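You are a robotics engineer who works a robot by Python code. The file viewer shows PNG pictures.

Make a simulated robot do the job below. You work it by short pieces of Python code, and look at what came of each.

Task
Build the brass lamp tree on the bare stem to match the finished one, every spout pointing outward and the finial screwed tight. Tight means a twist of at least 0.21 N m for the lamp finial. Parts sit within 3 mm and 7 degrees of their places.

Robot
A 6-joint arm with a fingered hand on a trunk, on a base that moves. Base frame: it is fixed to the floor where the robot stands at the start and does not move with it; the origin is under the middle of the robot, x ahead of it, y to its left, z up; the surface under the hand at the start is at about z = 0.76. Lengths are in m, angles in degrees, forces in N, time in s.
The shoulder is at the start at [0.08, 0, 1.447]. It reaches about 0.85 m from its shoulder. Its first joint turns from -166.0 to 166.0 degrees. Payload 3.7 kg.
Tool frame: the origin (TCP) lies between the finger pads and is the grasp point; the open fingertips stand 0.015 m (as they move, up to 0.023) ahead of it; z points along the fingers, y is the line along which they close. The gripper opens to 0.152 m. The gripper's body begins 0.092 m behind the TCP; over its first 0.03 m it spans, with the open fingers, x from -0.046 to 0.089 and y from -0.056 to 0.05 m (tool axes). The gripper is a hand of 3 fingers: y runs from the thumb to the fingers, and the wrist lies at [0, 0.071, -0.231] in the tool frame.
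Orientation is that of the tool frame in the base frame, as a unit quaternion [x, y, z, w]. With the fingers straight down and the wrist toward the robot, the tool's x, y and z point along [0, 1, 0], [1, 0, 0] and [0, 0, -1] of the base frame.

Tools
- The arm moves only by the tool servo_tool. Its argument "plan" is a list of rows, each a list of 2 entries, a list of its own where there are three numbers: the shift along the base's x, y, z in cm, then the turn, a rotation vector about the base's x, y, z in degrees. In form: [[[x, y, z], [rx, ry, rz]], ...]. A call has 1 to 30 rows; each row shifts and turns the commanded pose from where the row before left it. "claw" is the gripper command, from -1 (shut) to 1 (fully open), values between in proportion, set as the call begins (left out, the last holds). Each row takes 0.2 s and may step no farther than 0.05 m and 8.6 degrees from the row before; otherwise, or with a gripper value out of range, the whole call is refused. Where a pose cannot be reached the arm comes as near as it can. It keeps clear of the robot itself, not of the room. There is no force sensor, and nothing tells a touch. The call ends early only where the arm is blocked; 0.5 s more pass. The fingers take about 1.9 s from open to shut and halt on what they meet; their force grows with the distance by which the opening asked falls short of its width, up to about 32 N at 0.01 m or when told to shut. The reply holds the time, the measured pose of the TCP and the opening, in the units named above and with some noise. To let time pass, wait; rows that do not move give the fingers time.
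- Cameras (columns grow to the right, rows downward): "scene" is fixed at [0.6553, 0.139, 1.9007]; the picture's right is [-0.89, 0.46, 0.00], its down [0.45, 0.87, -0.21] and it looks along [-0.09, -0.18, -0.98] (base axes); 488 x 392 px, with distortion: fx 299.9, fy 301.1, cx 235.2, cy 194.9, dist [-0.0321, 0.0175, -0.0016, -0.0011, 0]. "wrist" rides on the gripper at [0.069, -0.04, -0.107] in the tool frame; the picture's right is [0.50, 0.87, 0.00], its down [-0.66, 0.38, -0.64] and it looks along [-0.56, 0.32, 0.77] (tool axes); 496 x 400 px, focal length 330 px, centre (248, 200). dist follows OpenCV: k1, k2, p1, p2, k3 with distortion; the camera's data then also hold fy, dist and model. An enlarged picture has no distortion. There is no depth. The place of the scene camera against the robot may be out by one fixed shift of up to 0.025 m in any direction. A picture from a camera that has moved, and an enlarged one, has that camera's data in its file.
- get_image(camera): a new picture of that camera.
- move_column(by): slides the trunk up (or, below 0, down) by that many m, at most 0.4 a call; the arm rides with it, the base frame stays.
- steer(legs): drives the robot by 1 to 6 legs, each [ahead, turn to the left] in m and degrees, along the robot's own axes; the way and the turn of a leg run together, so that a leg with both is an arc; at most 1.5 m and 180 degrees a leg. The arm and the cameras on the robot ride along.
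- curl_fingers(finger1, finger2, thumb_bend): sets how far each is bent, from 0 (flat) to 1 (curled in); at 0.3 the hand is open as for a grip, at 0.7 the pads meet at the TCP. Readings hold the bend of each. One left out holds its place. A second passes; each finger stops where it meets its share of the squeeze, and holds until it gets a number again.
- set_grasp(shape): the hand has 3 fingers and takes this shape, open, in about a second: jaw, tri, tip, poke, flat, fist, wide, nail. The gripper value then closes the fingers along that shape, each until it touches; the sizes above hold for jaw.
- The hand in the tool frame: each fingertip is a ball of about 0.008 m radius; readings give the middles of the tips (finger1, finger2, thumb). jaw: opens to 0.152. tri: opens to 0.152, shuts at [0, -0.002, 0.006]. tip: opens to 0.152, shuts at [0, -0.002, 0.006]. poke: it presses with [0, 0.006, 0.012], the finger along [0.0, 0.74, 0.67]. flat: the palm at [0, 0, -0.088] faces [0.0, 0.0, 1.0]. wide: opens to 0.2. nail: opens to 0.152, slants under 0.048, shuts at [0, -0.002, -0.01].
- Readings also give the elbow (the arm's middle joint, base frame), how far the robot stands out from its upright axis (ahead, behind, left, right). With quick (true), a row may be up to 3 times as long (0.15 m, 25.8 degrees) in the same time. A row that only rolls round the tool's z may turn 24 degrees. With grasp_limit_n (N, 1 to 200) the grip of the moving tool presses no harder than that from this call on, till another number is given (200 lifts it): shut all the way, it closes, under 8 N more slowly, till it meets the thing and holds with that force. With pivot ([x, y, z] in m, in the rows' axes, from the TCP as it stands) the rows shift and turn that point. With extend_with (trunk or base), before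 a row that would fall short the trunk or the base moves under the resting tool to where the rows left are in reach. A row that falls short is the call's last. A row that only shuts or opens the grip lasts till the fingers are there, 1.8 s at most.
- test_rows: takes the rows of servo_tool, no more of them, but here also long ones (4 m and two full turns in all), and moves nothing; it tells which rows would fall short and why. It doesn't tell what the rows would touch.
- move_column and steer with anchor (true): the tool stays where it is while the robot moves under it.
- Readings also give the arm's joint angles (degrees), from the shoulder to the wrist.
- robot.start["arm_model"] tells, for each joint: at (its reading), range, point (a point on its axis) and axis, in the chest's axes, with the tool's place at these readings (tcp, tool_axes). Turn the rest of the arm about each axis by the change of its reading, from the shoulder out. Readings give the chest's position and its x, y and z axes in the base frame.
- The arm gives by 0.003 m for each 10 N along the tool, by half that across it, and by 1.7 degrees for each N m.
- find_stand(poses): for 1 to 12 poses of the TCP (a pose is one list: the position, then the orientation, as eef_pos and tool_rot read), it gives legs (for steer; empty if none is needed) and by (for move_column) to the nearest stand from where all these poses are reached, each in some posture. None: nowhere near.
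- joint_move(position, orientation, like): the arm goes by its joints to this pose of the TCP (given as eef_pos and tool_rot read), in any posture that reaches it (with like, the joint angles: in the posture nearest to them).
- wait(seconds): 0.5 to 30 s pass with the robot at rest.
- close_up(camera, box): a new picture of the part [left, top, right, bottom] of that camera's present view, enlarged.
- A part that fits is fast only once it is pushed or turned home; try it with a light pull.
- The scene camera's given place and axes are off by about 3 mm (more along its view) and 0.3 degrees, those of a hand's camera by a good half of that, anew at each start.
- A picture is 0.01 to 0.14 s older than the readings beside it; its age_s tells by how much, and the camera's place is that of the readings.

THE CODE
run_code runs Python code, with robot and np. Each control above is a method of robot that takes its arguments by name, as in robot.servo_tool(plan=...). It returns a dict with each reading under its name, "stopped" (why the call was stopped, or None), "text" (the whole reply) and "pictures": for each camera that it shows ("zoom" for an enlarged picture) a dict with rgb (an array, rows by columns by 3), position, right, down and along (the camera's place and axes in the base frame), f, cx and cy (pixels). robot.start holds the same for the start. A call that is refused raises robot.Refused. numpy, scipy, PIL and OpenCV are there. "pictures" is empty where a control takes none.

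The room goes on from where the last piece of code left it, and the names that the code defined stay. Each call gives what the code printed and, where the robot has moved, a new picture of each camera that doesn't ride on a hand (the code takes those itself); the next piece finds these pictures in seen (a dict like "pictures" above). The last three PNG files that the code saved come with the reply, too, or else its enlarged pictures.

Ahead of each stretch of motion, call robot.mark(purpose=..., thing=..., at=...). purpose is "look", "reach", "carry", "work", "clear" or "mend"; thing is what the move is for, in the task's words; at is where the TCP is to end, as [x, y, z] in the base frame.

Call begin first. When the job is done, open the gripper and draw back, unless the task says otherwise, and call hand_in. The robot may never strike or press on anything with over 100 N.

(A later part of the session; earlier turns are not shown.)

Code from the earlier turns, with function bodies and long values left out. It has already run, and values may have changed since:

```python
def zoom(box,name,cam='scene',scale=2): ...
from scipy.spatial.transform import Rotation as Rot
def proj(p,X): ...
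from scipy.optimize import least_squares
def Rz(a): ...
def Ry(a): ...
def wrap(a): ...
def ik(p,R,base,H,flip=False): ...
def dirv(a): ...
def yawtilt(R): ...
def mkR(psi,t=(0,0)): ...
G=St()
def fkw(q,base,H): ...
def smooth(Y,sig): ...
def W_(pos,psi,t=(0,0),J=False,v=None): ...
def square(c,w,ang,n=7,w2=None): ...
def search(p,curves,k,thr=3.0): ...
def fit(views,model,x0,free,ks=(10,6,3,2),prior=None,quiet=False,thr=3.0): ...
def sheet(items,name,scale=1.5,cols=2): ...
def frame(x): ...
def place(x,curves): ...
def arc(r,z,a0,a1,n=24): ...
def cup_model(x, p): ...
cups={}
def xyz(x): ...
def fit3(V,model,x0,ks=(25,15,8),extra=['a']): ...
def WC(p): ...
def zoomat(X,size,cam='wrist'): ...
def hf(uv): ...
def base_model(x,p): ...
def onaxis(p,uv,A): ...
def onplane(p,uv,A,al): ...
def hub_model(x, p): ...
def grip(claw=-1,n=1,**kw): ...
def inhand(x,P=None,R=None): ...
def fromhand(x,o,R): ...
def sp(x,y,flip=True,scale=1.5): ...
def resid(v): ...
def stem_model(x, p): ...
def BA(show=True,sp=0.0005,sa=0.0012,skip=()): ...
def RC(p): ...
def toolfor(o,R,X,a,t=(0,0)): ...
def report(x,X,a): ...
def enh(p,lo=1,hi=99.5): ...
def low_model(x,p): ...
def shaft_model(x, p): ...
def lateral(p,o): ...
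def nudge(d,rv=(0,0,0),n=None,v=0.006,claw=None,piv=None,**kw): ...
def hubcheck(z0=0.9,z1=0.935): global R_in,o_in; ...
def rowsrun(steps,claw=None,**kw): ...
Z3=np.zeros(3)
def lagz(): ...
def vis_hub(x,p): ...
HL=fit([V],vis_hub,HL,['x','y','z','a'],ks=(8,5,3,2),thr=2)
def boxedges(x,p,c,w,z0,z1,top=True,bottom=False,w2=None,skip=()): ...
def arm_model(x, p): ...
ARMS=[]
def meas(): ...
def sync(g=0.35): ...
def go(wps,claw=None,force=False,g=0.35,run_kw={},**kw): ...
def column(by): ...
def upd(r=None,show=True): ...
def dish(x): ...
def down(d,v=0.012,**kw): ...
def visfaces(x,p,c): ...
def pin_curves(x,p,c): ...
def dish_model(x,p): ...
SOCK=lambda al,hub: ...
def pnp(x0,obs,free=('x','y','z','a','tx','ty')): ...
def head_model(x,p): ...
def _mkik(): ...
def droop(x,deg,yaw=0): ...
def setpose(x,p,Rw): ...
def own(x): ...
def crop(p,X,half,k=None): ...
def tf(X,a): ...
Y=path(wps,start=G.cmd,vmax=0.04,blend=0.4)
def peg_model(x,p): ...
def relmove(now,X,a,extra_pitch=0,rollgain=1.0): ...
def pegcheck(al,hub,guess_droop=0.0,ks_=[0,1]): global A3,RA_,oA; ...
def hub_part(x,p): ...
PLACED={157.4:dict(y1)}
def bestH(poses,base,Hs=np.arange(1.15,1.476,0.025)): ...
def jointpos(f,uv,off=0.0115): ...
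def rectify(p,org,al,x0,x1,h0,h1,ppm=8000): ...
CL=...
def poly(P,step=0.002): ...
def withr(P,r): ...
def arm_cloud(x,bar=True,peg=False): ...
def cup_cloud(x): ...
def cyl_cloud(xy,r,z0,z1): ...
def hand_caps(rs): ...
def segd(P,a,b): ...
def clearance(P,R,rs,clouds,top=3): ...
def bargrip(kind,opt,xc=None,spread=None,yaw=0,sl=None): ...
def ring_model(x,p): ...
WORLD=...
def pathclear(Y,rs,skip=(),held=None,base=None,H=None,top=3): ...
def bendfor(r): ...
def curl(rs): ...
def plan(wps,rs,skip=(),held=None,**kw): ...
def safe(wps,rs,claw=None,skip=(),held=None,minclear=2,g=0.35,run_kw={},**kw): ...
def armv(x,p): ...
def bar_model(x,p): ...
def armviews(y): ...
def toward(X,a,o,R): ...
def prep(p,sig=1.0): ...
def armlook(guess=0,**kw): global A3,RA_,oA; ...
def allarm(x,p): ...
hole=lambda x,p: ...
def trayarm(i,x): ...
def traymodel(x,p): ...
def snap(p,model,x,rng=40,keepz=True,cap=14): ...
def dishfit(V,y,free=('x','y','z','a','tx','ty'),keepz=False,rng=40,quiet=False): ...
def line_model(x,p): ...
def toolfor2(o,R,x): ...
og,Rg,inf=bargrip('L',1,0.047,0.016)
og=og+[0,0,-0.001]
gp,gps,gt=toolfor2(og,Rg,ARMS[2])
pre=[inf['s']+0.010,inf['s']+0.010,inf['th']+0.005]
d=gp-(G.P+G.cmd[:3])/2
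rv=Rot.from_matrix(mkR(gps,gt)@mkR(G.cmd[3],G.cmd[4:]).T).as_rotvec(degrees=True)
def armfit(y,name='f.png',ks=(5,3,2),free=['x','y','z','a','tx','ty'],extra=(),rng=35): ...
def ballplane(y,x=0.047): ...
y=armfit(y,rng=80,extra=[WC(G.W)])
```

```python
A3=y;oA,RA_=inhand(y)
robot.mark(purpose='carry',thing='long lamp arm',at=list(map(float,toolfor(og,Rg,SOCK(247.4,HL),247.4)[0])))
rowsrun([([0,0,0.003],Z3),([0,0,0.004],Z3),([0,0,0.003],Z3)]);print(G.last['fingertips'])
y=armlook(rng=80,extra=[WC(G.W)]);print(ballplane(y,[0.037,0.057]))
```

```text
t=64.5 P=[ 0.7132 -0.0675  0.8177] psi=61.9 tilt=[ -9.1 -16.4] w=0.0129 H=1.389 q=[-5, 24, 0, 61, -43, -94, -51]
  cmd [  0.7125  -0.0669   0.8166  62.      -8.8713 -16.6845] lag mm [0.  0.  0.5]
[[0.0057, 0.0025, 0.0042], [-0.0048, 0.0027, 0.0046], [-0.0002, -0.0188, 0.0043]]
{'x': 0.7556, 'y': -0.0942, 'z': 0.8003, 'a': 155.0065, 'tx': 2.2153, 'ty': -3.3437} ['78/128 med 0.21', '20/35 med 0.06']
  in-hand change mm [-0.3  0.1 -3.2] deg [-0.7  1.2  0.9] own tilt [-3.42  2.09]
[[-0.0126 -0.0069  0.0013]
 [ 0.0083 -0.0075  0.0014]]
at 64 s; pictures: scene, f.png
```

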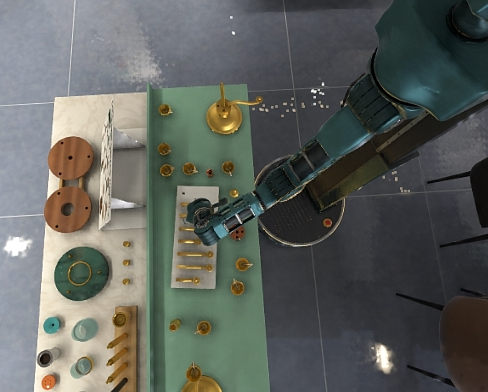

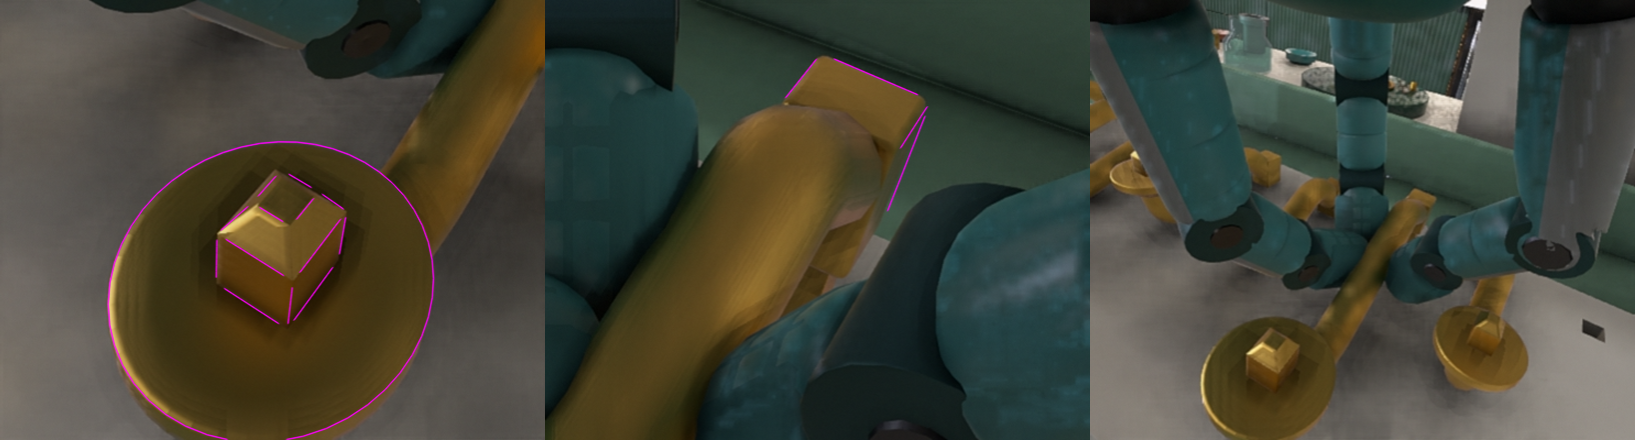

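```python
def heldcaps(o,R,L):
    k='L' if L>0.1 else 'S';c=CL[k];P=[[0,0,-0.021],[0,0,0.012]]+[[a,0,b] for a,b in c]+[[L,0,0.034]]
    P=o+np.array(P)@R.T;return [(P[i],P[i+1],0.0075 if i==0 else 0.013 if i==len(P)-2 else 0.0056) for i in range(len(P)-1)]
WORLD.pop('arm2')
al=HL['a']+270;Xs=SOCK(al,HL)
def tf(X,a): return toolfor(oA,RA_,X,a)
def around(al,r,z): return np.r_[xyz(HL)[:2]+r*dirv(al),z]
c=G.cmd
wps=[W_(c[:3]+[0,0,0.06],c[3],c[4:]),W_(*tf(around(-55,0.075,0.91),-75),J=True),W_(*tf(around(al+8,0.04,0.898),al),J=True),W_(*tf(Xs+[0,0,0.03],al),v=0.015)]
Y,ok,cl=plan(wps,0.012,held=heldcaps(oA,RA_,0.114),blend=0.5);print(Y[::3].round(3))
```

```text
Traceback (most recent call last):
  File "code81", line 10, in <module>
    Y,ok,cl=plan(wps,0.012,held=heldcaps(oA,RA_,0.114),blend=0.5);print(Y[::3].round(3))
            ~~~~^^^^^^^^^^^^^^^^^^^^^^^^^^^^^^^^^^^^^^^^^^^^^^^^^
  File "code68", line 5, in plan
    kw.setdefault('start',G.cmd);Y=path(wps,**kw);ok=check(Y,kw.get('base'),kw.get('H'));cl=pathclear(Y,rs,skip,held,kw.get('base'),kw.get('H'))
                                   ~~~~^^^^^^^^^^
  File "code14", line 16, in path
    assert qa is not None and qb is not None,(qa,qb)
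           ^^^^^^^^^^^^^^^^^^^^^^^^^^^^^^^^^
AssertionError: (array([  -4.424 ,   22.854 ,    0.    ,   76.0907,  -44.1987, -104.0713,  -60.1962]), None)
at 64 s; pictures: none, as the robot has not moved
```

```python
wps=[W_(c[:3]+[0,0,0.06],c[3],c[4:]),W_(*tf(around(al+25,0.05,0.90),al),J=True),W_(*tf(Xs+[0,0,0.03],al),v=0.015)]
Y,ok,cl=plan(wps,0.012,held=heldcaps(oA,RA_,0.114),blend=0.5)
for q in Y[::3]: print(q.round(3),'head',(q[:3]+mkR(q[3],q[4:])@oA).round(3))
```

```text
rows 39 min margin 11.6 end margin 28.4 max joint step 8.0 max tilt 43.5
  clear mm [(4.8, 'stem', 'held', 39), (5.5, 'hubL', 'held', 39), (11.1, 'arm3', 'f1m', 1)]
[  0.712  -0.067   0.817  62.     -8.871 -16.684] head [ 0.755 -0.093  0.799]
[  0.726  -0.094   0.876  50.969  -9.094 -21.363] head [ 0.765 -0.126  0.862]
[  0.743  -0.153   0.88   28.533 -12.942 -28.684] head [ 0.771 -0.196  0.868]
[  0.744  -0.218   0.885   4.718 -20.287 -32.173] head [ 0.757 -0.268  0.873]
[  0.728  -0.284   0.89  -20.187 -28.89  -30.711] head [ 0.724 -0.335  0.875]
[  0.697  -0.346   0.893 -45.687 -36.033 -24.422] head [ 0.677 -0.39   0.872]
[  0.654  -0.399   0.892 -71.169 -39.332 -14.851] head [ 0.622 -0.43   0.865]
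[  0.604  -0.438   0.89  -96.041 -37.526  -4.524] head [ 0.566 -0.453  0.856]
[   0.553   -0.465    0.887 -119.869  -30.79     3.893] head [ 0.516 -0.46   0.849]
[   0.505   -0.479    0.885 -142.439  -20.453    8.334] head [ 0.477 -0.457  0.846]
[   0.464   -0.484    0.888 -163.746   -8.436    7.664] head [ 0.451 -0.449  0.851]
[   0.431   -0.486    0.897 -183.937    3.237    1.628] head [ 0.437 -0.443  0.867]
[   0.404   -0.487    0.916 -203.265   12.757   -9.323] head [ 0.428 -0.444  0.896]
[   0.393   -0.458    0.909 -205.133   13.542  -10.609] head [ 0.418 -0.416  0.89 ]
at 64 s; pictures: none, as the robot has not moved
```

```python
def W_(pos,psi,t=(0,0),J=False,v=None,bump=0.,flat=0.): return dict(x=np.r_[pos,psi,t].astype(float),J=J,v=v,bump=bump,flat=flat)
def path(wps,vmax=0.045,wmax=8.2,blend=0.5,ease=True,base=None,H=None,start=None):
    base=base or G.base;H=H or G.H
    st=np.array(start if start is not None else G.cmd,float)
    segs=[st[None]];V=[np.array([vmax])];cur=st
    for w in wps:
        x=w['x'].copy();s=np.linspace(0,1,81)[1:,None]
        if w['J']:
            qa=ik(cur[:3],mkR(cur[3],cur[4:]),base,H);qb=ik(x[:3],mkR(x[3],x[4:]),base,H)
            assert qa is not None and qb is not None,(qa,qb)
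            Z=[];ps=cur[3]
            for a in s[:,0]:
                p,R=fkw(qa+(qb-qa)*a,base,H);y,t=yawtilt(R);ps+=wrap(y-ps);Z.append(np.r_[p,ps,t])
            Z=np.array(Z);x[3]=Z[-1,3]+wrap(x[3]-Z[-1,3]);Z+=(x-Z[-1])*s
            Z[:,4:]+=w['flat']*(cur[4:]+(x[4:]-cur[4:])*s-Z[:,4:])
        else:
            x[3]=cur[3]+wrap(x[3]-cur[3]);Z=cur+(x-cur)*s
        Z[:,2]+=w['bump']*np.sin(np.pi*s[:,0])
        segs.append(Z);V.append(np.full(len(Z),w['v'] or vmax));cur=Z[-1]
    Y=np.concatenate(segs);V=np.concatenate(V)
    def arc_(Y,V):
        Rs=Rot.from_matrix([mkR(y[3],y[4:]) for y in Y])
        c=np.maximum(np.linalg.norm(np.diff(Y[:,:3],axis=0),axis=1)/V[1:],np.degrees((Rs[1:]*Rs[:-1].inv()).magnitude())/wmax)
        return np.r_[0,np.cumsum(np.maximum(c,1e-9))]
    s=arc_(Y,V);ds=0.04;S=np.linspace(0,s[-1],max(int(s[-1]/ds),20)+1)
    Y=np.stack([np.interp(S,s,Y[:,k]) for k in range(6)],1);V=np.interp(S,s,V)
    if len(wps)>1 and blend>0: Y=smooth(Y,blend/(S[1]-S[0]))
    s=arc_(Y,V);L=s[-1];n=1
    while True:
        w=np.minimum(np.minimum((np.arange(n)+1)*0.5,(n-np.arange(n))*0.4),1) if ease else np.ones(n)
        if w.sum()>=L: break
        n+=1
    T=np.cumsum(w)/w.sum()*L
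    return np.r_[[st],np.stack([np.interp(T,s,Y[:,k]) for k in range(6)],1)]
wps=[W_(c[:3]+[0,0,0.06],c[3],c[4:]),W_(*tf(around(al+25,0.05,0.905),al),J=True,bump=0.025,flat=0.15),W_(*tf(Xs+[0,0,0.034],al),v=0.015)]
safe(wps,0.012,held=heldcaps(oA,RA_,0.114));print(G.last['fingertips'])
Vs=zoomat(Xs+[0,0,0.02],0.1,'scene')
y=armlook(rng=100,extra=[WC(G.W),enh(crop(Vs,Xs+[0,0,0.02],110)),enh(zoomat(Xs+[0,0,0.01],0.08))]);print(ballplane(y,[0.037,0.057]))
```

```text
rows 38 min margin 10.0 end margin 27.8 max joint step 8.0 max tilt 38.5
  clear mm [(4.8, 'stem', 'held', 38), (9.3, 'hubL', 'held', 38), (11.1, 'arm3', 'f1m', 1)]
t=72.8 P=[ 0.3917 -0.4587  0.9114] psi=-205.3 tilt=[ 13.3 -10.6] w=0.013 H=1.389 q=[86, 33, 0, 66, 45, -87, 128]
  lag mm/deg [-1.1  0.5 -1.5] [-0.13 -0.26  0.02]
[[0.0057, 0.0025, 0.0042], [-0.0048, 0.0027, 0.0046], [0.0, -0.018, 0.0053]]
{'x': 0.4169, 'y': -0.4153, 'z': 0.8951, 'a': -112.2358, 'tx': 3.1837, 'ty': -1.2341} ['78/128 med 0.15', '14/35 med 0.14']
  in-hand change mm [-1.5  0.8 -2.4] deg [-0.1  3.6  0.6] own tilt [-0.06  3.41]
[[-0.0122 -0.0064  0.0008]
 [ 0.0087 -0.0071  0.0023]]
at 73 s; pictures: scene, f.png
```

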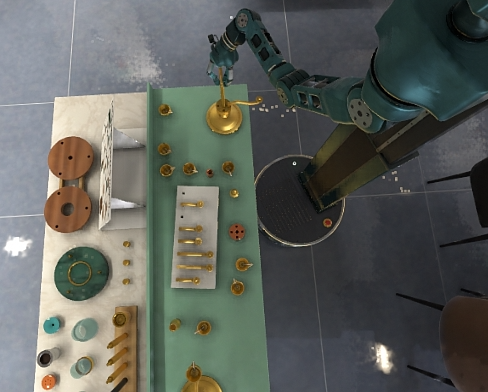

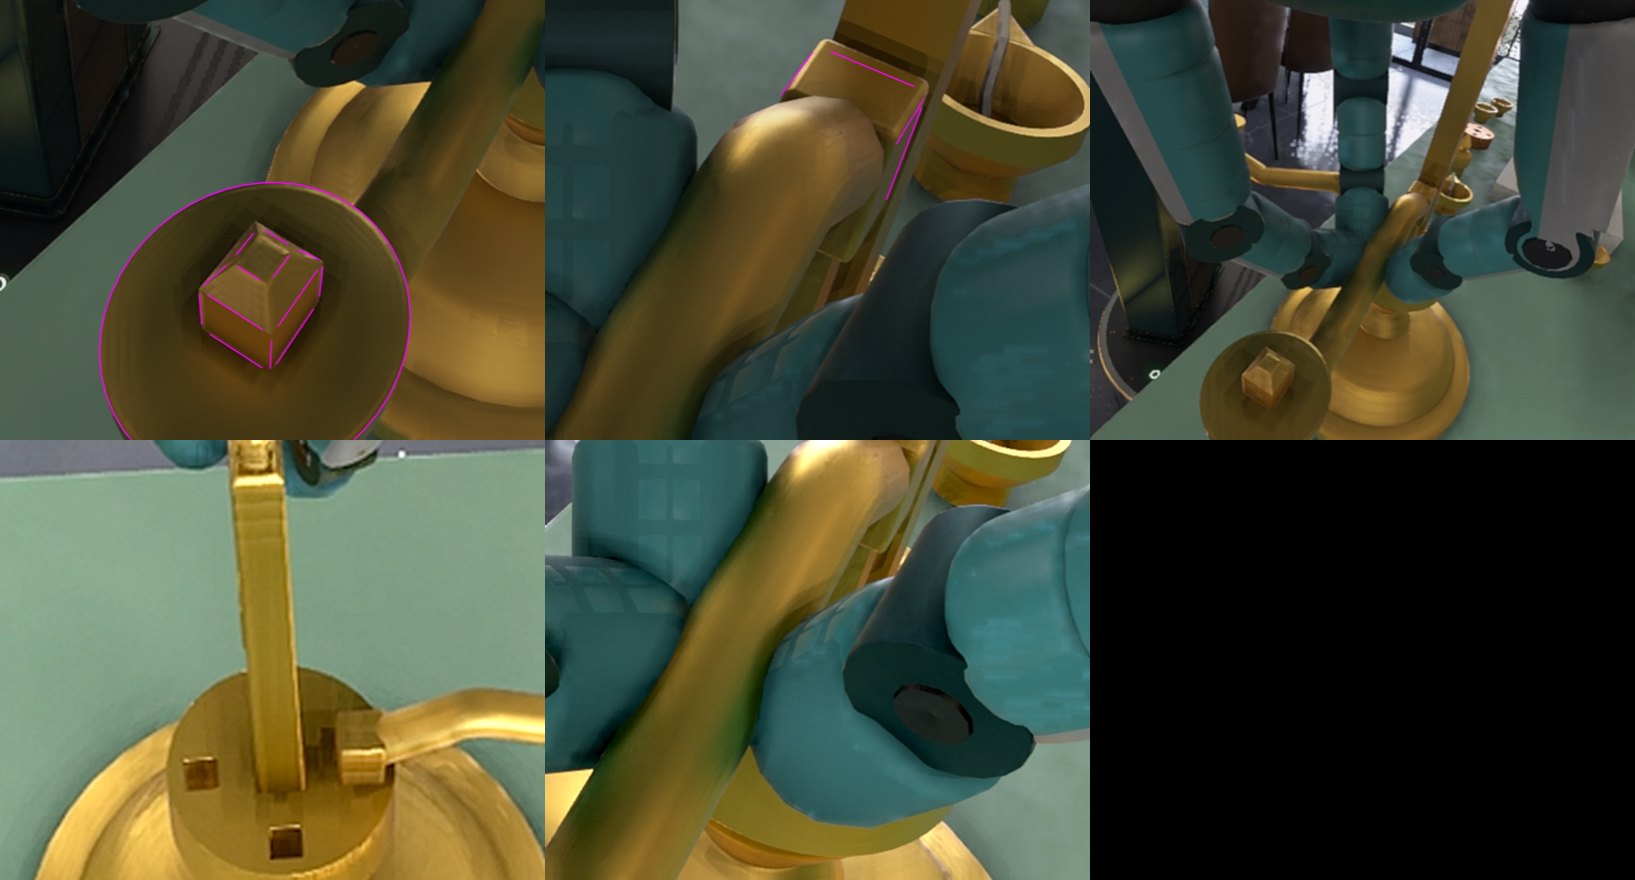

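```python
C0=np.array([0.4259,-0.3975]);HL.update(x=C0[0],y=C0[1],z=0.8603,a=-22.6)
def azof(p,c): return np.degrees(np.arctan2(p['position'][1]-c[1],p['position'][0]-c[0]))
def feat(name,p):
    az=azof(p,C0);o=np.r_[C0,0]
    if name=='base': return [o+arc(0.075,0.765,az+100,az+260,70),o+arc(0.075,0.7603,az-75,az+75,60)]
    if name=='hubbot': return [o+arc(0.0294,0.8388,az-70,az+70,40)]
    if name=='hubtop': return [o+arc(0.0294,0.8603,az-150,az+150,70)]
    if name.startswith('sock'): return square((*(C0+0.0203*dirv(HL['a']+90*int(name[4]))),0.8603),0.0085,HL['a'],6)
    if name.startswith('shaft'):
        z0,z1=[float(v) for v in name.split(':')[1:]];return shaft_model(dict(x=C0[0],y=C0[1],a=HL['a'],w=0.0114,z0=z0,z1=z1),p)
    if name.startswith('cup'): return cup_model(dict(cups[name],spout=0),p)
    return FEAT[name](p)
FEAT={}
def camfix(items,prior=(0.0012,0.2),ks=(10,6,4,3,2),name=None):
    """items: (view,[feature names]); returns the map from the picture's frame to the scene's frame"""
    cp=items[0][0]['position'].copy()
    for V,fs in items: V['fs']=fs;V['cv']=sum([feat(f_,V) for f_ in fs],[])
    def T(x): return Rot.from_rotvec([x['angx'],x['angy'],x['angz']],degrees=True).as_matrix(),np.array([x['dx'],x['dy'],x['dz']])
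    def model(x,p):
        R,d=T(x);return [cp+(c-cp)@R.T+d for c in p['cv']]
    x0=dict(dx=0,dy=0,dz=0,angx=0,angy=0,angz=0);pr=dict(dx=prior[0],dy=prior[0],dz=prior[0],angx=prior[1],angy=prior[1],angz=prior[1])
    for V,_ in items: V['wt']=0.35
    x=fit([V for V,_ in items],model,x0,list(x0),ks=ks,prior=pr,thr=1.5);R,d=T(x)
    if name: sheet([(V,model(x,V)) for V,_ in items],name,scale=1.1,cols=3)
    def tow(y):
        o,Ry_=frame(y);return setpose(y,cp+R.T@(o-cp-d),R.T@Ry_)
    return tow
items=[(zoomat([*C0,0.775],0.19),['base']),(zoomat([*(C0+0.02*dirv(azof(G.W,C0))),0.84],0.07),['hubbot']),(zoomat([*C0,0.935],0.09),['shaft:0.905:0.975']),(zoomat(xyz(cups['cup5']),0.1),['cup5'])]
tow=camfix(items,name='f.png');now=tow(y);print(xyz(now),now['a'],own(now),'socket',SOCK(al,HL))
```

```text
{'dx': -0.002, 'dy': 0.0015, 'dz': 0.0002, 'angx': -0.2204, 'angy': -0.1526, 'angz': -0.0356} ['12/130 med 0.66', '21/40 med 0.46', '19/50 med 0.40', '19/94 med 0.46']
[ 0.4185 -0.4164  0.8954] -112.20684472436947 [-0.29  3.56] socket [ 0.4181 -0.4162  0.8603]
at 73 s; pictures: f.png
```

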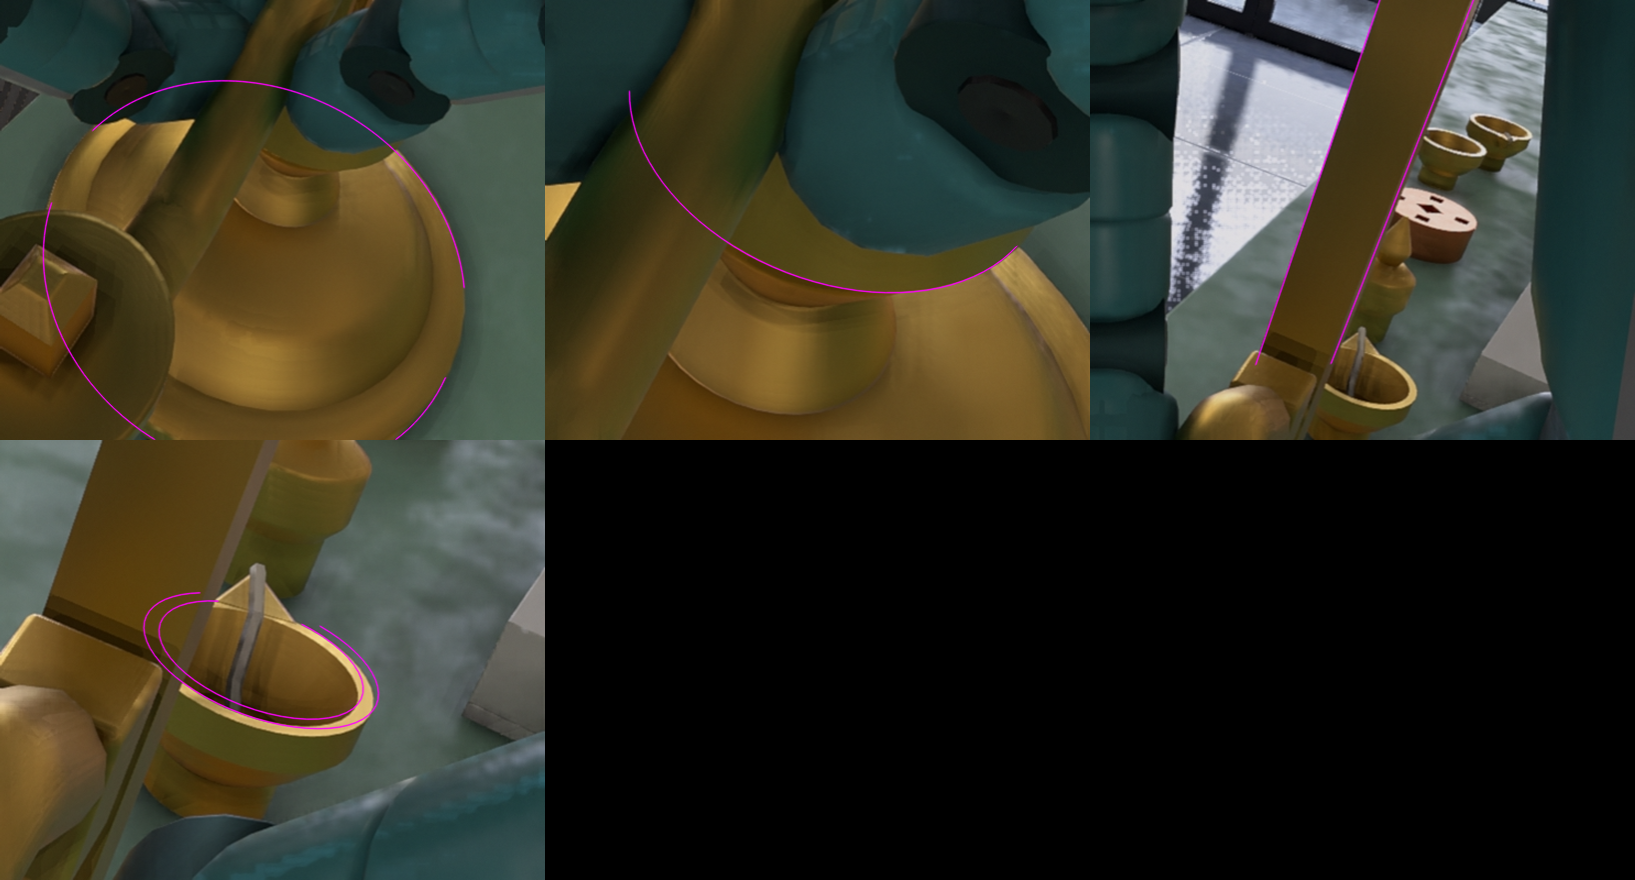

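```python
def cupfar(name):
    def f_(p):
        c=cups[name];az=azof(p,xyz(c))-c['a'];a=np.arange(az+80,az+281,4.);a=a[np.abs(wrap(a))>32]
        runs=np.split(a,np.where(np.diff(a)>5)[0]+1);return place(c,[arc(c['R'],0,r[0],r[-1],len(r)) for r in runs if len(r)>3])
    return f_
for k in cups: FEAT['f'+k]=cupfar(k)
VV=armviews(y)[:2];VV[1]['wt']=2.0
y=fit(VV,armv,droop(y,-0.6),['x','y','z','a','tx','ty'],ks=(5,3,2),thr=1.5);print(own(y))
items=[(zoomat([*C0,0.765],0.19),['base']),items[1],items[2],(zoomat(xyz(cups['cup5']),0.1),['fcup5']),(zoomat(xyz(cups['cup7']),0.1),['fcup7'])]
tow=camfix(items,name=None,ks=(12,8,5,3,2));now=tow(y);print(xyz(now),now['a'],own(now),'socket',SOCK(al,HL))
tow=camfix(items[:3],name=None,ks=(12,8,5,3,2));now=tow(y);print(xyz(now),now['a'],own(now),'socket',SOCK(al,HL))
Vs=zoomat(Xs+[0,0,0.03],0.1,'scene');C_=enh(crop(Vs,Xs+[0,0,0.05],70))
sheet([(VV[0],armv(y,VV[0])),(VV[1],armv(y,VV[1])),(C_,head_model(now,C_)+bar_model(now,C_))],'f.png',scale=1.2,cols=3)
```

```text
{'x': 0.417, 'y': -0.415, 'z': 0.8962, 'a': -112.3044, 'tx': 3.8821, 'ty': -1.1706} ['65/128 med 0.20', '22/35 med 0.07']
[-0.39  4.04]
{'dx': -0.0019, 'dy': 0.0007, 'dz': 0.0019, 'angx': -0.346, 'angy': 0.0262, 'angz': 0.0215} ['17/130 med 0.60', '18/40 med 0.42', '21/50 med 0.11', '1/35 med 1.02', '31/51 med 0.38']
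[ 0.4189 -0.4151  0.8952] -112.32854033059769 [-0.5   4.37] socket [ 0.4181 -0.4162  0.8603]
{'dx': -0.0022, 'dy': -0.0002, 'dz': 0.0004, 'angx': 0.1068, 'angy': -0.1319, 'angz': 0.006} ['24/130 med 0.48', '20/40 med 0.41', '19/50 med 0.16']
[ 0.4189 -0.4149  0.8955] -112.31375248841512 [-0.47  3.89] socket [ 0.4181 -0.4162  0.8603]
at 73 s; pictures: f.png
```

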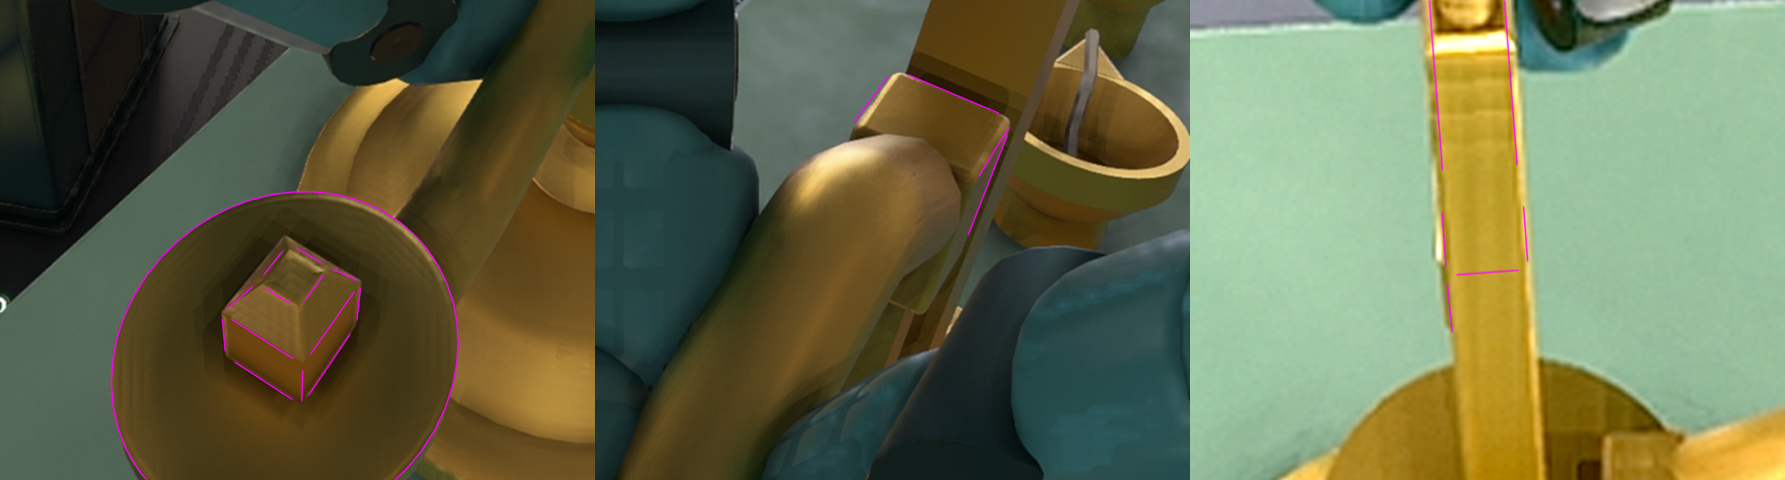

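```python
A3=y;oA,RA_=inhand(y)
Ps=SOCK(al,HL);now=dict(now,x=Ps[0]+0.0011*0.923,y=Ps[1]-0.0011*0.384,z=0.8962)
d,rv=relmove(now,Ps+[0,0,0.027],al,extra_pitch=-0.5,rollgain=0.6);print(d,rv)
rowsrun([(d/2,rv/2),(d/2,rv/2),([0,0,-0.004],Z3),([0,0,-0.004],Z3),([0,0,-0.004],Z3),([0,0,-0.003],Z3)])
Vs=zoomat(Ps+[0,0,0.02],0.1,'scene')
y=armlook(guess=-0.5,rng=40,extra=[enh(crop(Vs,Ps+[0,0,0.02],70))])
```

```text
[-0.0008  0.0018 -0.0051] [-4.1629  1.4133 -0.2777]
t=74.5 P=[ 0.3903 -0.4561  0.8943] psi=-205.0 tilt=[ 9.4 -9.4] w=0.0127 H=1.389 q=[85, 30, 0, 68, 44, -84, 125]
  cmd [   0.3915   -0.4564    0.8924 -205.2349    9.2651   -9.2153] lag mm [-1.4  0.3  1.6]
{'x': 0.4138, 'y': -0.4131, 'z': 0.8819, 'a': -110.4189, 'tx': 3.2655, 'ty': -2.7884} ['27/128 med 0.50', '16/35 med 0.06']
  in-hand change mm [-1.1  0.9 -6.3] deg [1.4 4.1 1.8] own tilt [1.47 4.03]
at 74 s; pictures: scene, f.png
```

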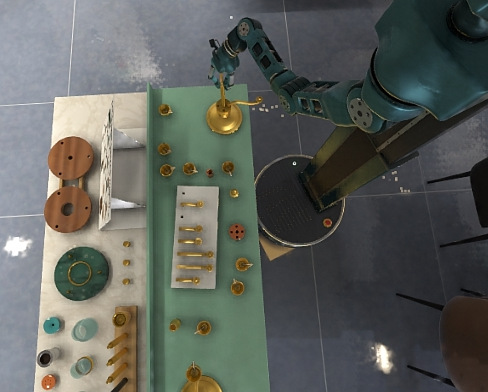

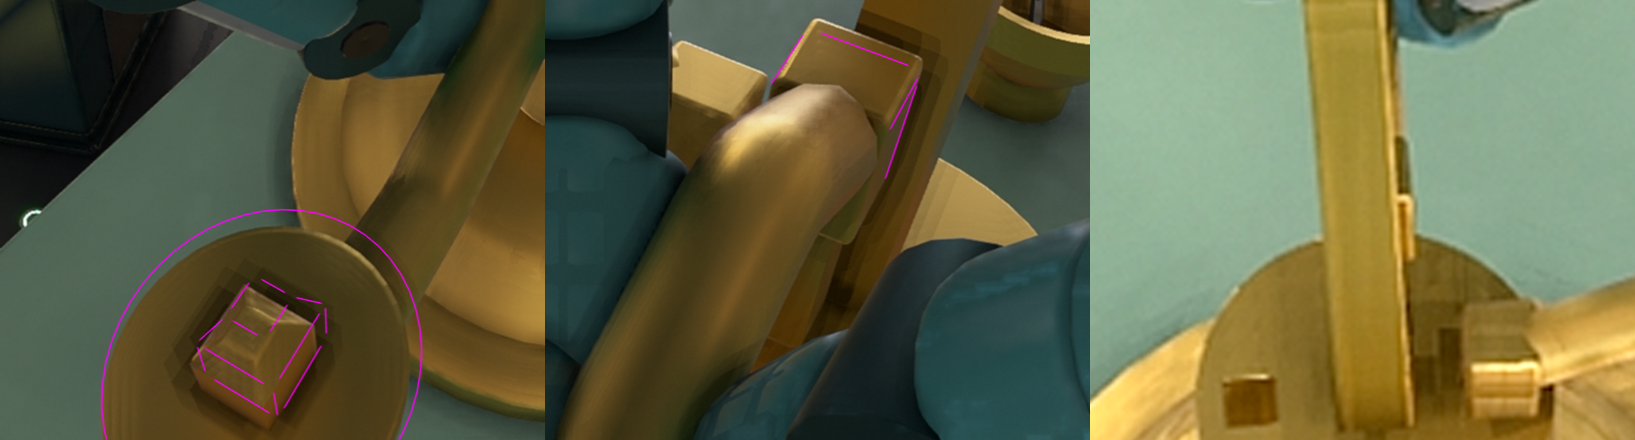

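```python
VV=armviews(y)[:2];VV[1]['wt']=2.0
y=droop(y,-3);yd=snap(VV[0],dish_model,y,keepz=False,rng=60);print(dish(yd))
yd2=dishfit(VV[0],yd,rng=10);print(own(yd2))
y=armfit(yd,rng=60,name=None);print(own(y),ballplane(y,[0.037,0.057]),G.last['fingertips'])
Vn=zoomat([*C0,0.865],0.08)
Vs=zoomat(Ps+[0,0,0.02],0.1,'scene');C_=enh(crop(Vs,Ps+[0,0,0.02],45))
L157=dict(PLACED[157.4])
sheet([(VV[0],armv(y,VV[0])),(VV[1],armv(y,VV[1])),(enh(Vn),feat('hubtop',Vn)+feat('sock3',Vn)+head_model(L157,Vn)+feat('shaft:0.865:0.9',Vn)),(C_,place(y,boxedges(y,C_,np.zeros(2),0.012,0,0.016,bottom=True))+feat('shaft:0.865:0.95',C_))],'f.png',scale=1.5)
```

```text
[ 0.3719 -0.5234  0.9073]
{'x': 0.3718, 'y': -0.5235, 'z': 0.9076, 'a': -110.7689, 'tx': 4.3969, 'ty': -2.596} ['33/128 med 0.35']
[0.87 5.03]
{'x': 0.4143, 'y': -0.4121, 'z': 0.883, 'a': -110.9493, 'tx': 5.7823, 'ty': -3.4952} ['72/128 med 0.33', '19/35 med 0.10']
[1.2  6.65] [[-0.0118 -0.0059 -0.003 ]
 [ 0.0087 -0.0069  0.0012]] [[0.0057, 0.0025, 0.0042], [-0.0048, 0.0027, 0.0046], [0.0002, -0.0128, 0.003]]
at 74 s; pictures: f.png
```

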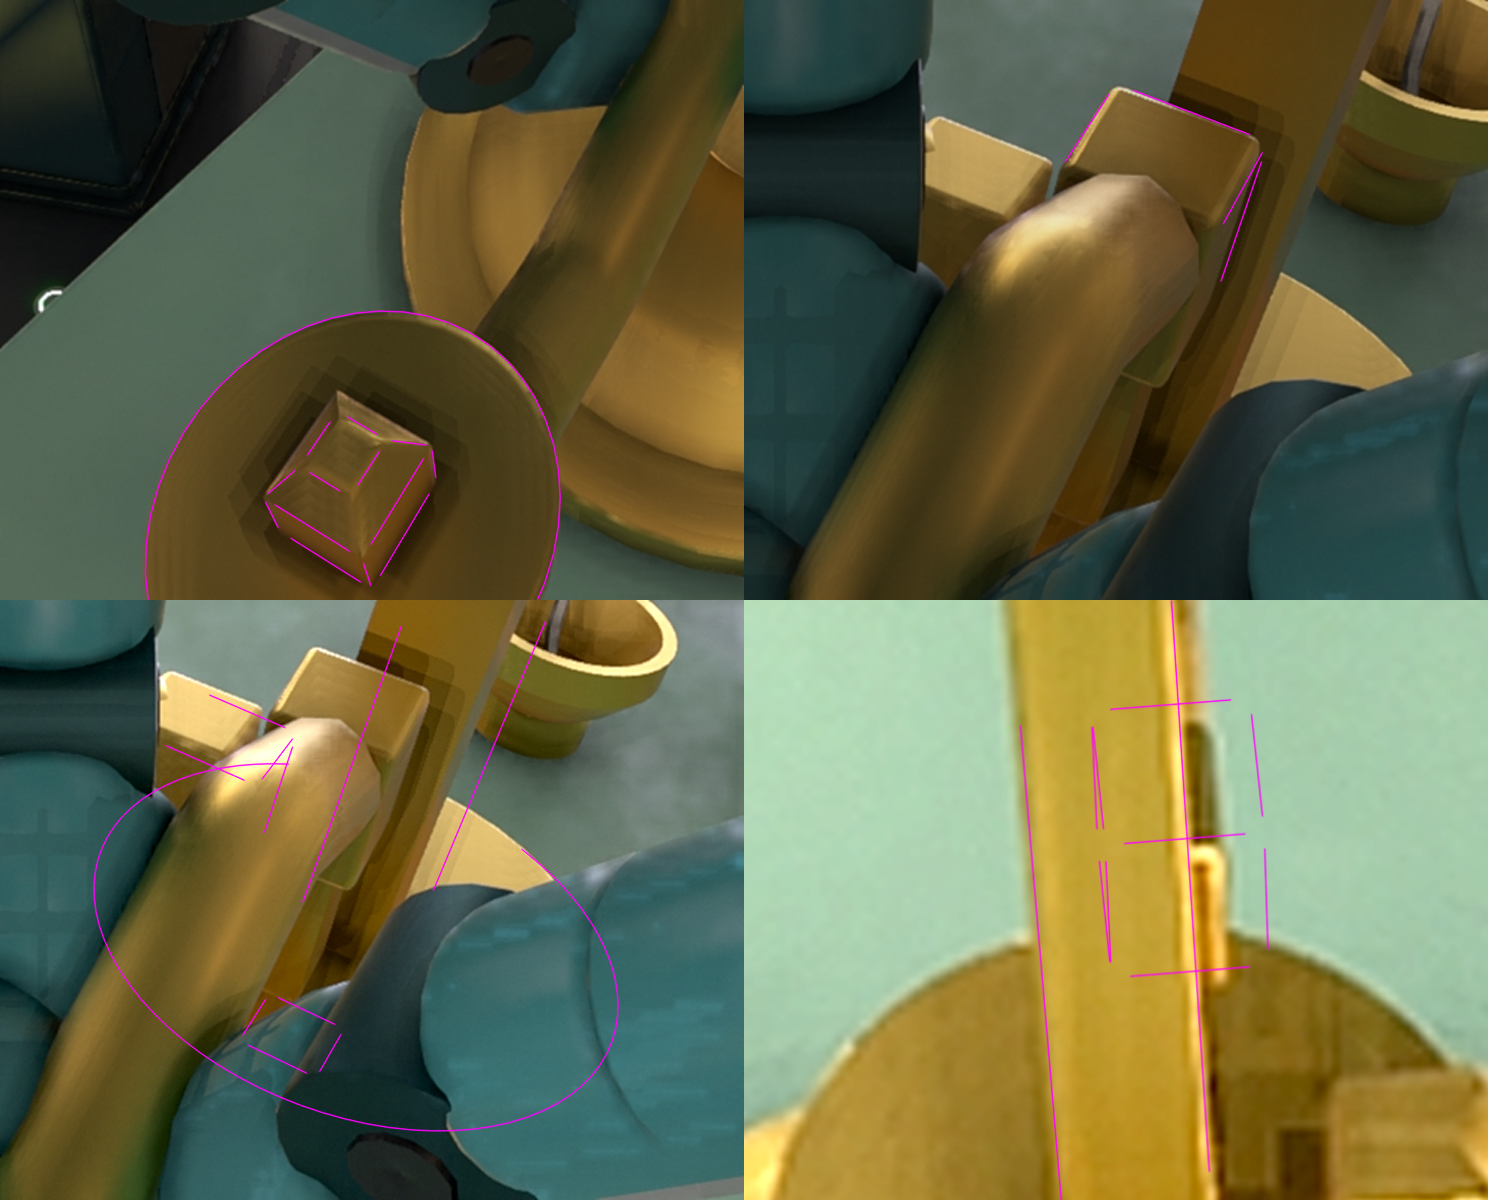

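```python
Vs2=zoomat(xyz(L157)+[-0.04,0.02,0.016],0.1,'scene')
L157=fit([Vs2],lambda x,p: head_model(x,p)+dish_model(dict(x,held=0),p)[:1] ,dict(L157,L=0.1142,tx=0,ty=0),['x','y','a'],ks=(5,3,2),thr=1.5);PLACED[157.4]=L157
FEAT['h157']=lambda p: head_model(L157,p)[:3]
FEAT['hubfar']=lambda p: [np.r_[C0,0]+arc(0.0294,0.8603,azof(p,C0)+125,azof(p,C0)+165,16)]
def shiftframe(V,d):
    q={k:v for k,v in V.items()};q['position']=V['position']+d;return q
d0=np.r_[0.003*dirv(-23),0]
items=[(shiftframe(V,d0),fs) for V,fs in [(zoomat([*C0,0.765],0.19),['base']),(zoomat([*(C0+0.02*dirv(azof(G.W,C0))),0.84],0.07),['hubbot']),(zoomat([*C0,0.935],0.09),['shaft:0.905:0.975']),(Vn,['h157','hubfar','shaft:0.875:0.9'])]]
tow=camfix(items,prior=(0.002,0.25),name='f.png',ks=(10,6,4,3,2))
now=tow(dict(y,x=y['x']+d0[0],y=y['y']+d0[1]));EUh,EVh=dirv(-22.6),dirv(67.4)
print(xyz(now),own(now),now['a'],'rel socket u,v mm',(xyz(now)-Ps)[:2]@EUh*1e3,(xyz(now)-Ps)[:2]@EVh*1e3)
ns=pnp(now,[(C_,(-0.006,-0.006,0.016),sp(1226,843,False),1),(C_,(-0.006,-0.006,0),sp(1226,985,False),1)],free=('x','y'))
print('scene: rel socket u,v mm',(xyz(ns)-Ps)[:2]@EUh*1e3,(xyz(ns)-Ps)[:2]@EVh*1e3)
```

```text
{'x': 0.4052, 'y': -0.3905, 'a': 155.6118} ['53/84 med 0.22']
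{'dx': -0.009, 'dy': 0.0024, 'dz': 0.0013, 'angx': 0.0432, 'angy': 0.0333, 'angz': -3.4272} ['27/130 med 0.27', '0/40 med -1.00', '34/50 med 0.11', '45/93 med 0.21']
[ 0.4178 -0.4135  0.8816] [1.24 6.62] -107.51911983199356 rel socket u,v mm -1.3108084641538285 2.460843400401235
{'x': 0.4177, 'y': -0.4128} [-2.   3.1  2.  -3.1]
scene: rel socket u,v mm -1.7059800243522072 2.9820860755352268
at 74 s; pictures: f.png
```

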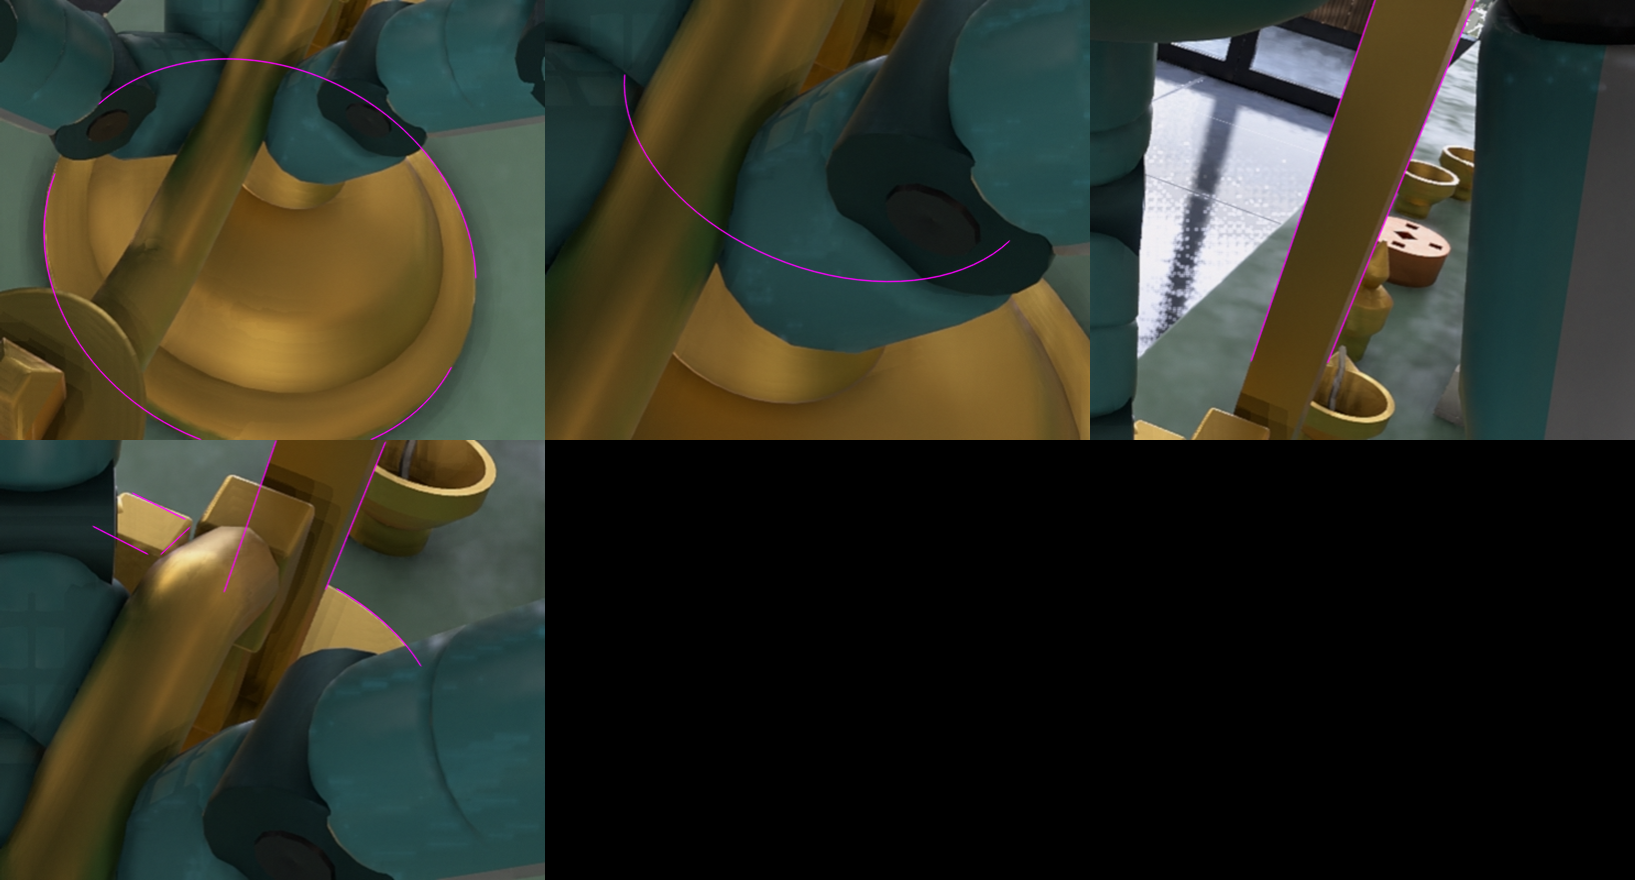

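```python
def fit(views,model,x0,free,ks=(10,6,3,2),prior=None,quiet=False,thr=3.0):
    x=dict(x0);scale={n:(1. if n in('a','tx','ty') or n.startswith('ang') else 1e-3) for n in free}
    for k in ks:
      for it in range(2):
        E=[search(p,model(x,p),k,thr) for p in views];sizes=[len(e[2]) for e in E]
        def res(v):
            y=dict(x);y.update({n:x[n]+v[i]*scale[n] for i,n in enumerate(free)});r=[]
            for p,(e,n,w) in zip(views,E):
                c=np.concatenate(model(y,p))
                r.append(((proj(p,c)-e)*n).sum(1)*w*p.get('wt',1) if len(c)==len(e) else np.full(len(e),5.))
            if prior: r.append(np.repeat([(y[n]-x0[n])/s/10 for n,s in prior.items()],100))
            return np.concatenate(r)
        s=least_squares(res,np.zeros(len(free)),loss='cauchy',f_scale=max(k/5,0.5),x_scale=1.0,max_nfev=25)
        x.update({n:x[n]+s.x[i]*scale[n] for i,n in enumerate(free)})
    info=[]
    for p in views:
        e,n,w=search(p,model(x,p),3,thr);r=((proj(p,np.concatenate(model(x,p)))-e)*n).sum(1)
        info.append(f'{((w>0)&(np.abs(r)<1)).sum()}/{len(w)}')
    if not quiet: print({n:round(float(x[n]),4) for n in free},info)
    return x
A3=y;oA,RA_=inhand(y)
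now=dict(y,x=Ps[0],y=Ps[1],z=0.8822);now['x'],now['y']=Ps[:2]-0.0017*EUh+0.0027*EVh
d,rv=relmove(now,Ps+[0,0,0.0265],al,extra_pitch=0.3,rollgain=0.8);print(d,rv)
robot.mark(purpose='mend',thing='long lamp arm',at=list(map(float,G.cmd[:3]+d)))
rowsrun([([d[0]*0.2,d[1]*0.2,d[2]*0.6],rv*0.5),([d[0]*0.8,d[1]*0.8,d[2]*0.4],rv*0.5)])
y=armlook(guess=0.5,rng=50,name=None)
def relsock(y,Ps,extra=[],name='f.png',shift=None):
    d0=np.r_[0.003*dirv(-23),0] if shift is None else shift
    items=[(shiftframe(V,d0),fs) for V,fs in [(zoomat([*C0,0.765],0.19),['base']),(zoomat([*C0,0.935],0.09),['shaft:0.905:0.975'])]+extra]
    tow=camfix(items,prior=(0.002,0.2),name=None,ks=(12,8,5,3,2));now=tow(dict(y,x=y['x']+d0[0],y=y['y']+d0[1],z=y['z']+d0[2]))
    print('wrist: z',round(now['z'],4),'own',own(now),'yaw',round(now['a'],1),'rel socket u,v mm',((xyz(now)-Ps)[:2]@np.array([EUh,EVh]).T*1e3).round(1));return now,items
now,items=relsock(y,Ps,[(zoomat([*C0,0.865],0.08),['h157','hubfar','shaft:0.875:0.9'])])
Vs=zoomat(Ps+[0,0,0.02],0.1,'scene');C_=enh(crop(Vs,Ps+[0,0,0.025],45));VV=armviews(y)[:2]
sheet([(VV[0],armv(y,VV[0])),(enh(VV[1]),armv(y,VV[1])),(C_,place(now,boxedges(now,C_,np.zeros(2),0.012,0,0.016,bottom=True)))],'f.png',scale=1.2,cols=3)
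```

```text
[ 0.0001 -0.0011  0.0101] [-5.5418  3.2443 -1.6598]
t=75.4 P=[ 0.391  -0.459   0.9035] psi=-206.5 tilt=[ 3.4 -6.4] w=0.0026 H=1.389 q=[83, 26, 0, 79, 39, -82, 128]
  cmd [   0.3916   -0.4575    0.9026 -206.7029    3.5176   -6.1418] lag mm [-1.  -1.1  1.4]
{'x': 0.4126, 'y': -0.4338, 'z': 0.8931, 'a': -113.978, 'tx': -13.3369, 'ty': 3.926} ['4/128', '7/35']
  in-hand change mm [15.3 -5.3 -8. ] deg [  1.2 -13.8  -1.3] own tilt [  1.83 -13.78]
{'dx': 0.0011, 'dy': -0.0003, 'dz': 0.0016, 'angx': 0.0083, 'angy': 0.0165, 'angz': -0.0341} ['29/130', '21/50', '37/93']
wrist: z 0.8915 own [  1.85 -13.78] yaw -113.9 rel socket u,v mm [  3.4 -18.5]
at 76 s; pictures: scene, f.png
```

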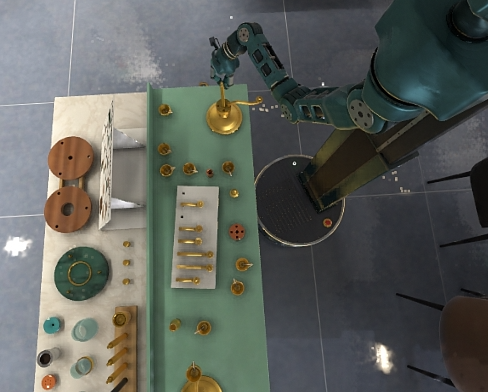

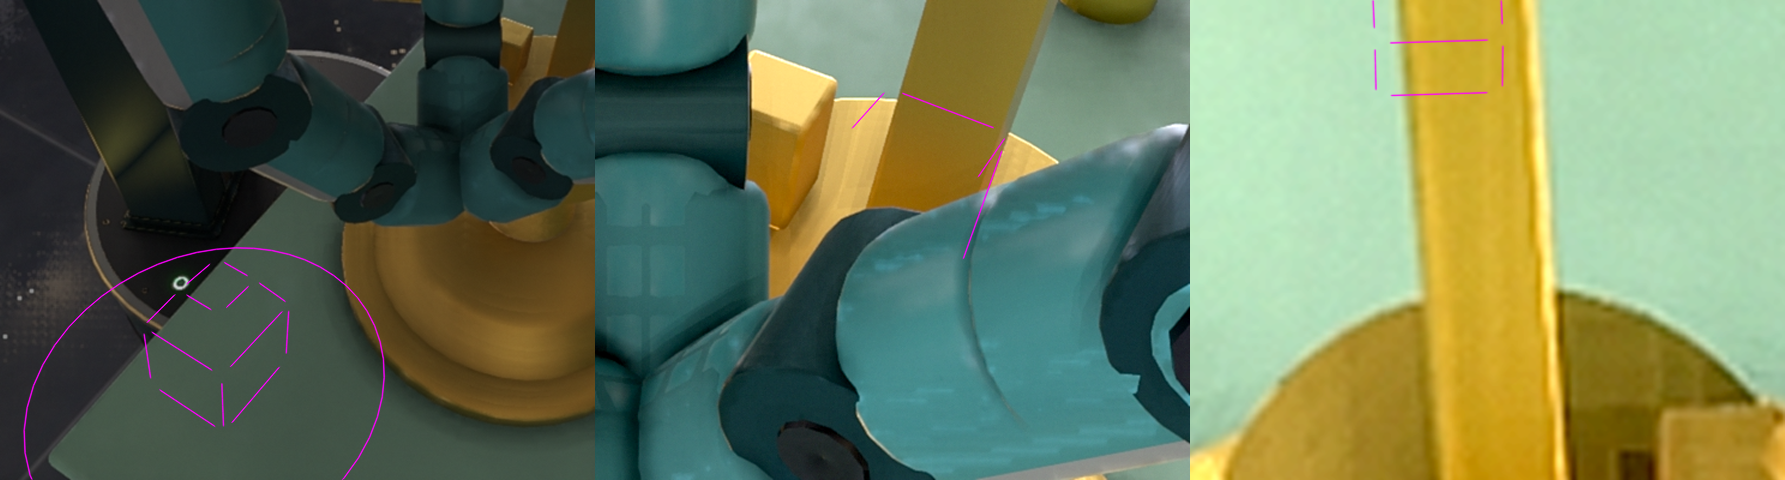

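```python
print(G.last['text'])
Zs=zoom([150,0,330,145],'g.png',scale=2)
sheet([WC(G.W)],'f.png',scale=2,cols=1)
```

```text
clock: 75.4
eef_pos: [0.3902, -0.4581, 0.9044]
tool_rot: [-0.524, 0.849, -0.005, 0.061]
width: 0.0026
shape: jaw
bend: [0.7, 0.69, 0.67]
fingertips: [[0.0061, 0.0041, 0.0072], [-0.0073, 0.0045, 0.0077], [0.0005, -0.0125, 0.0058]]
joint angles: [83.2, 25.7, 0.0, 78.6, 39.1, -82.4, 127.6]
elbow: [0.2719, -0.1796, 1.0969]
joints allow a turn about the tool's z of: [40.0, -100.0]
trunk travel left (down, up): [-0.75, 0.09]
robot x, y, heading: [0.1703, 0.0028, -0.3]
stands out: [0.274, 0.268, 0.304, 0.573]
chest position: [0.1716, 0.0, 1.3895]
chest axes: [[1.0, -0.0048, 0.0], [0.0048, 1.0, 0.0], [0.0, 0.0, 1.0]]
at 76 s; pictures: g.png, f.png
```

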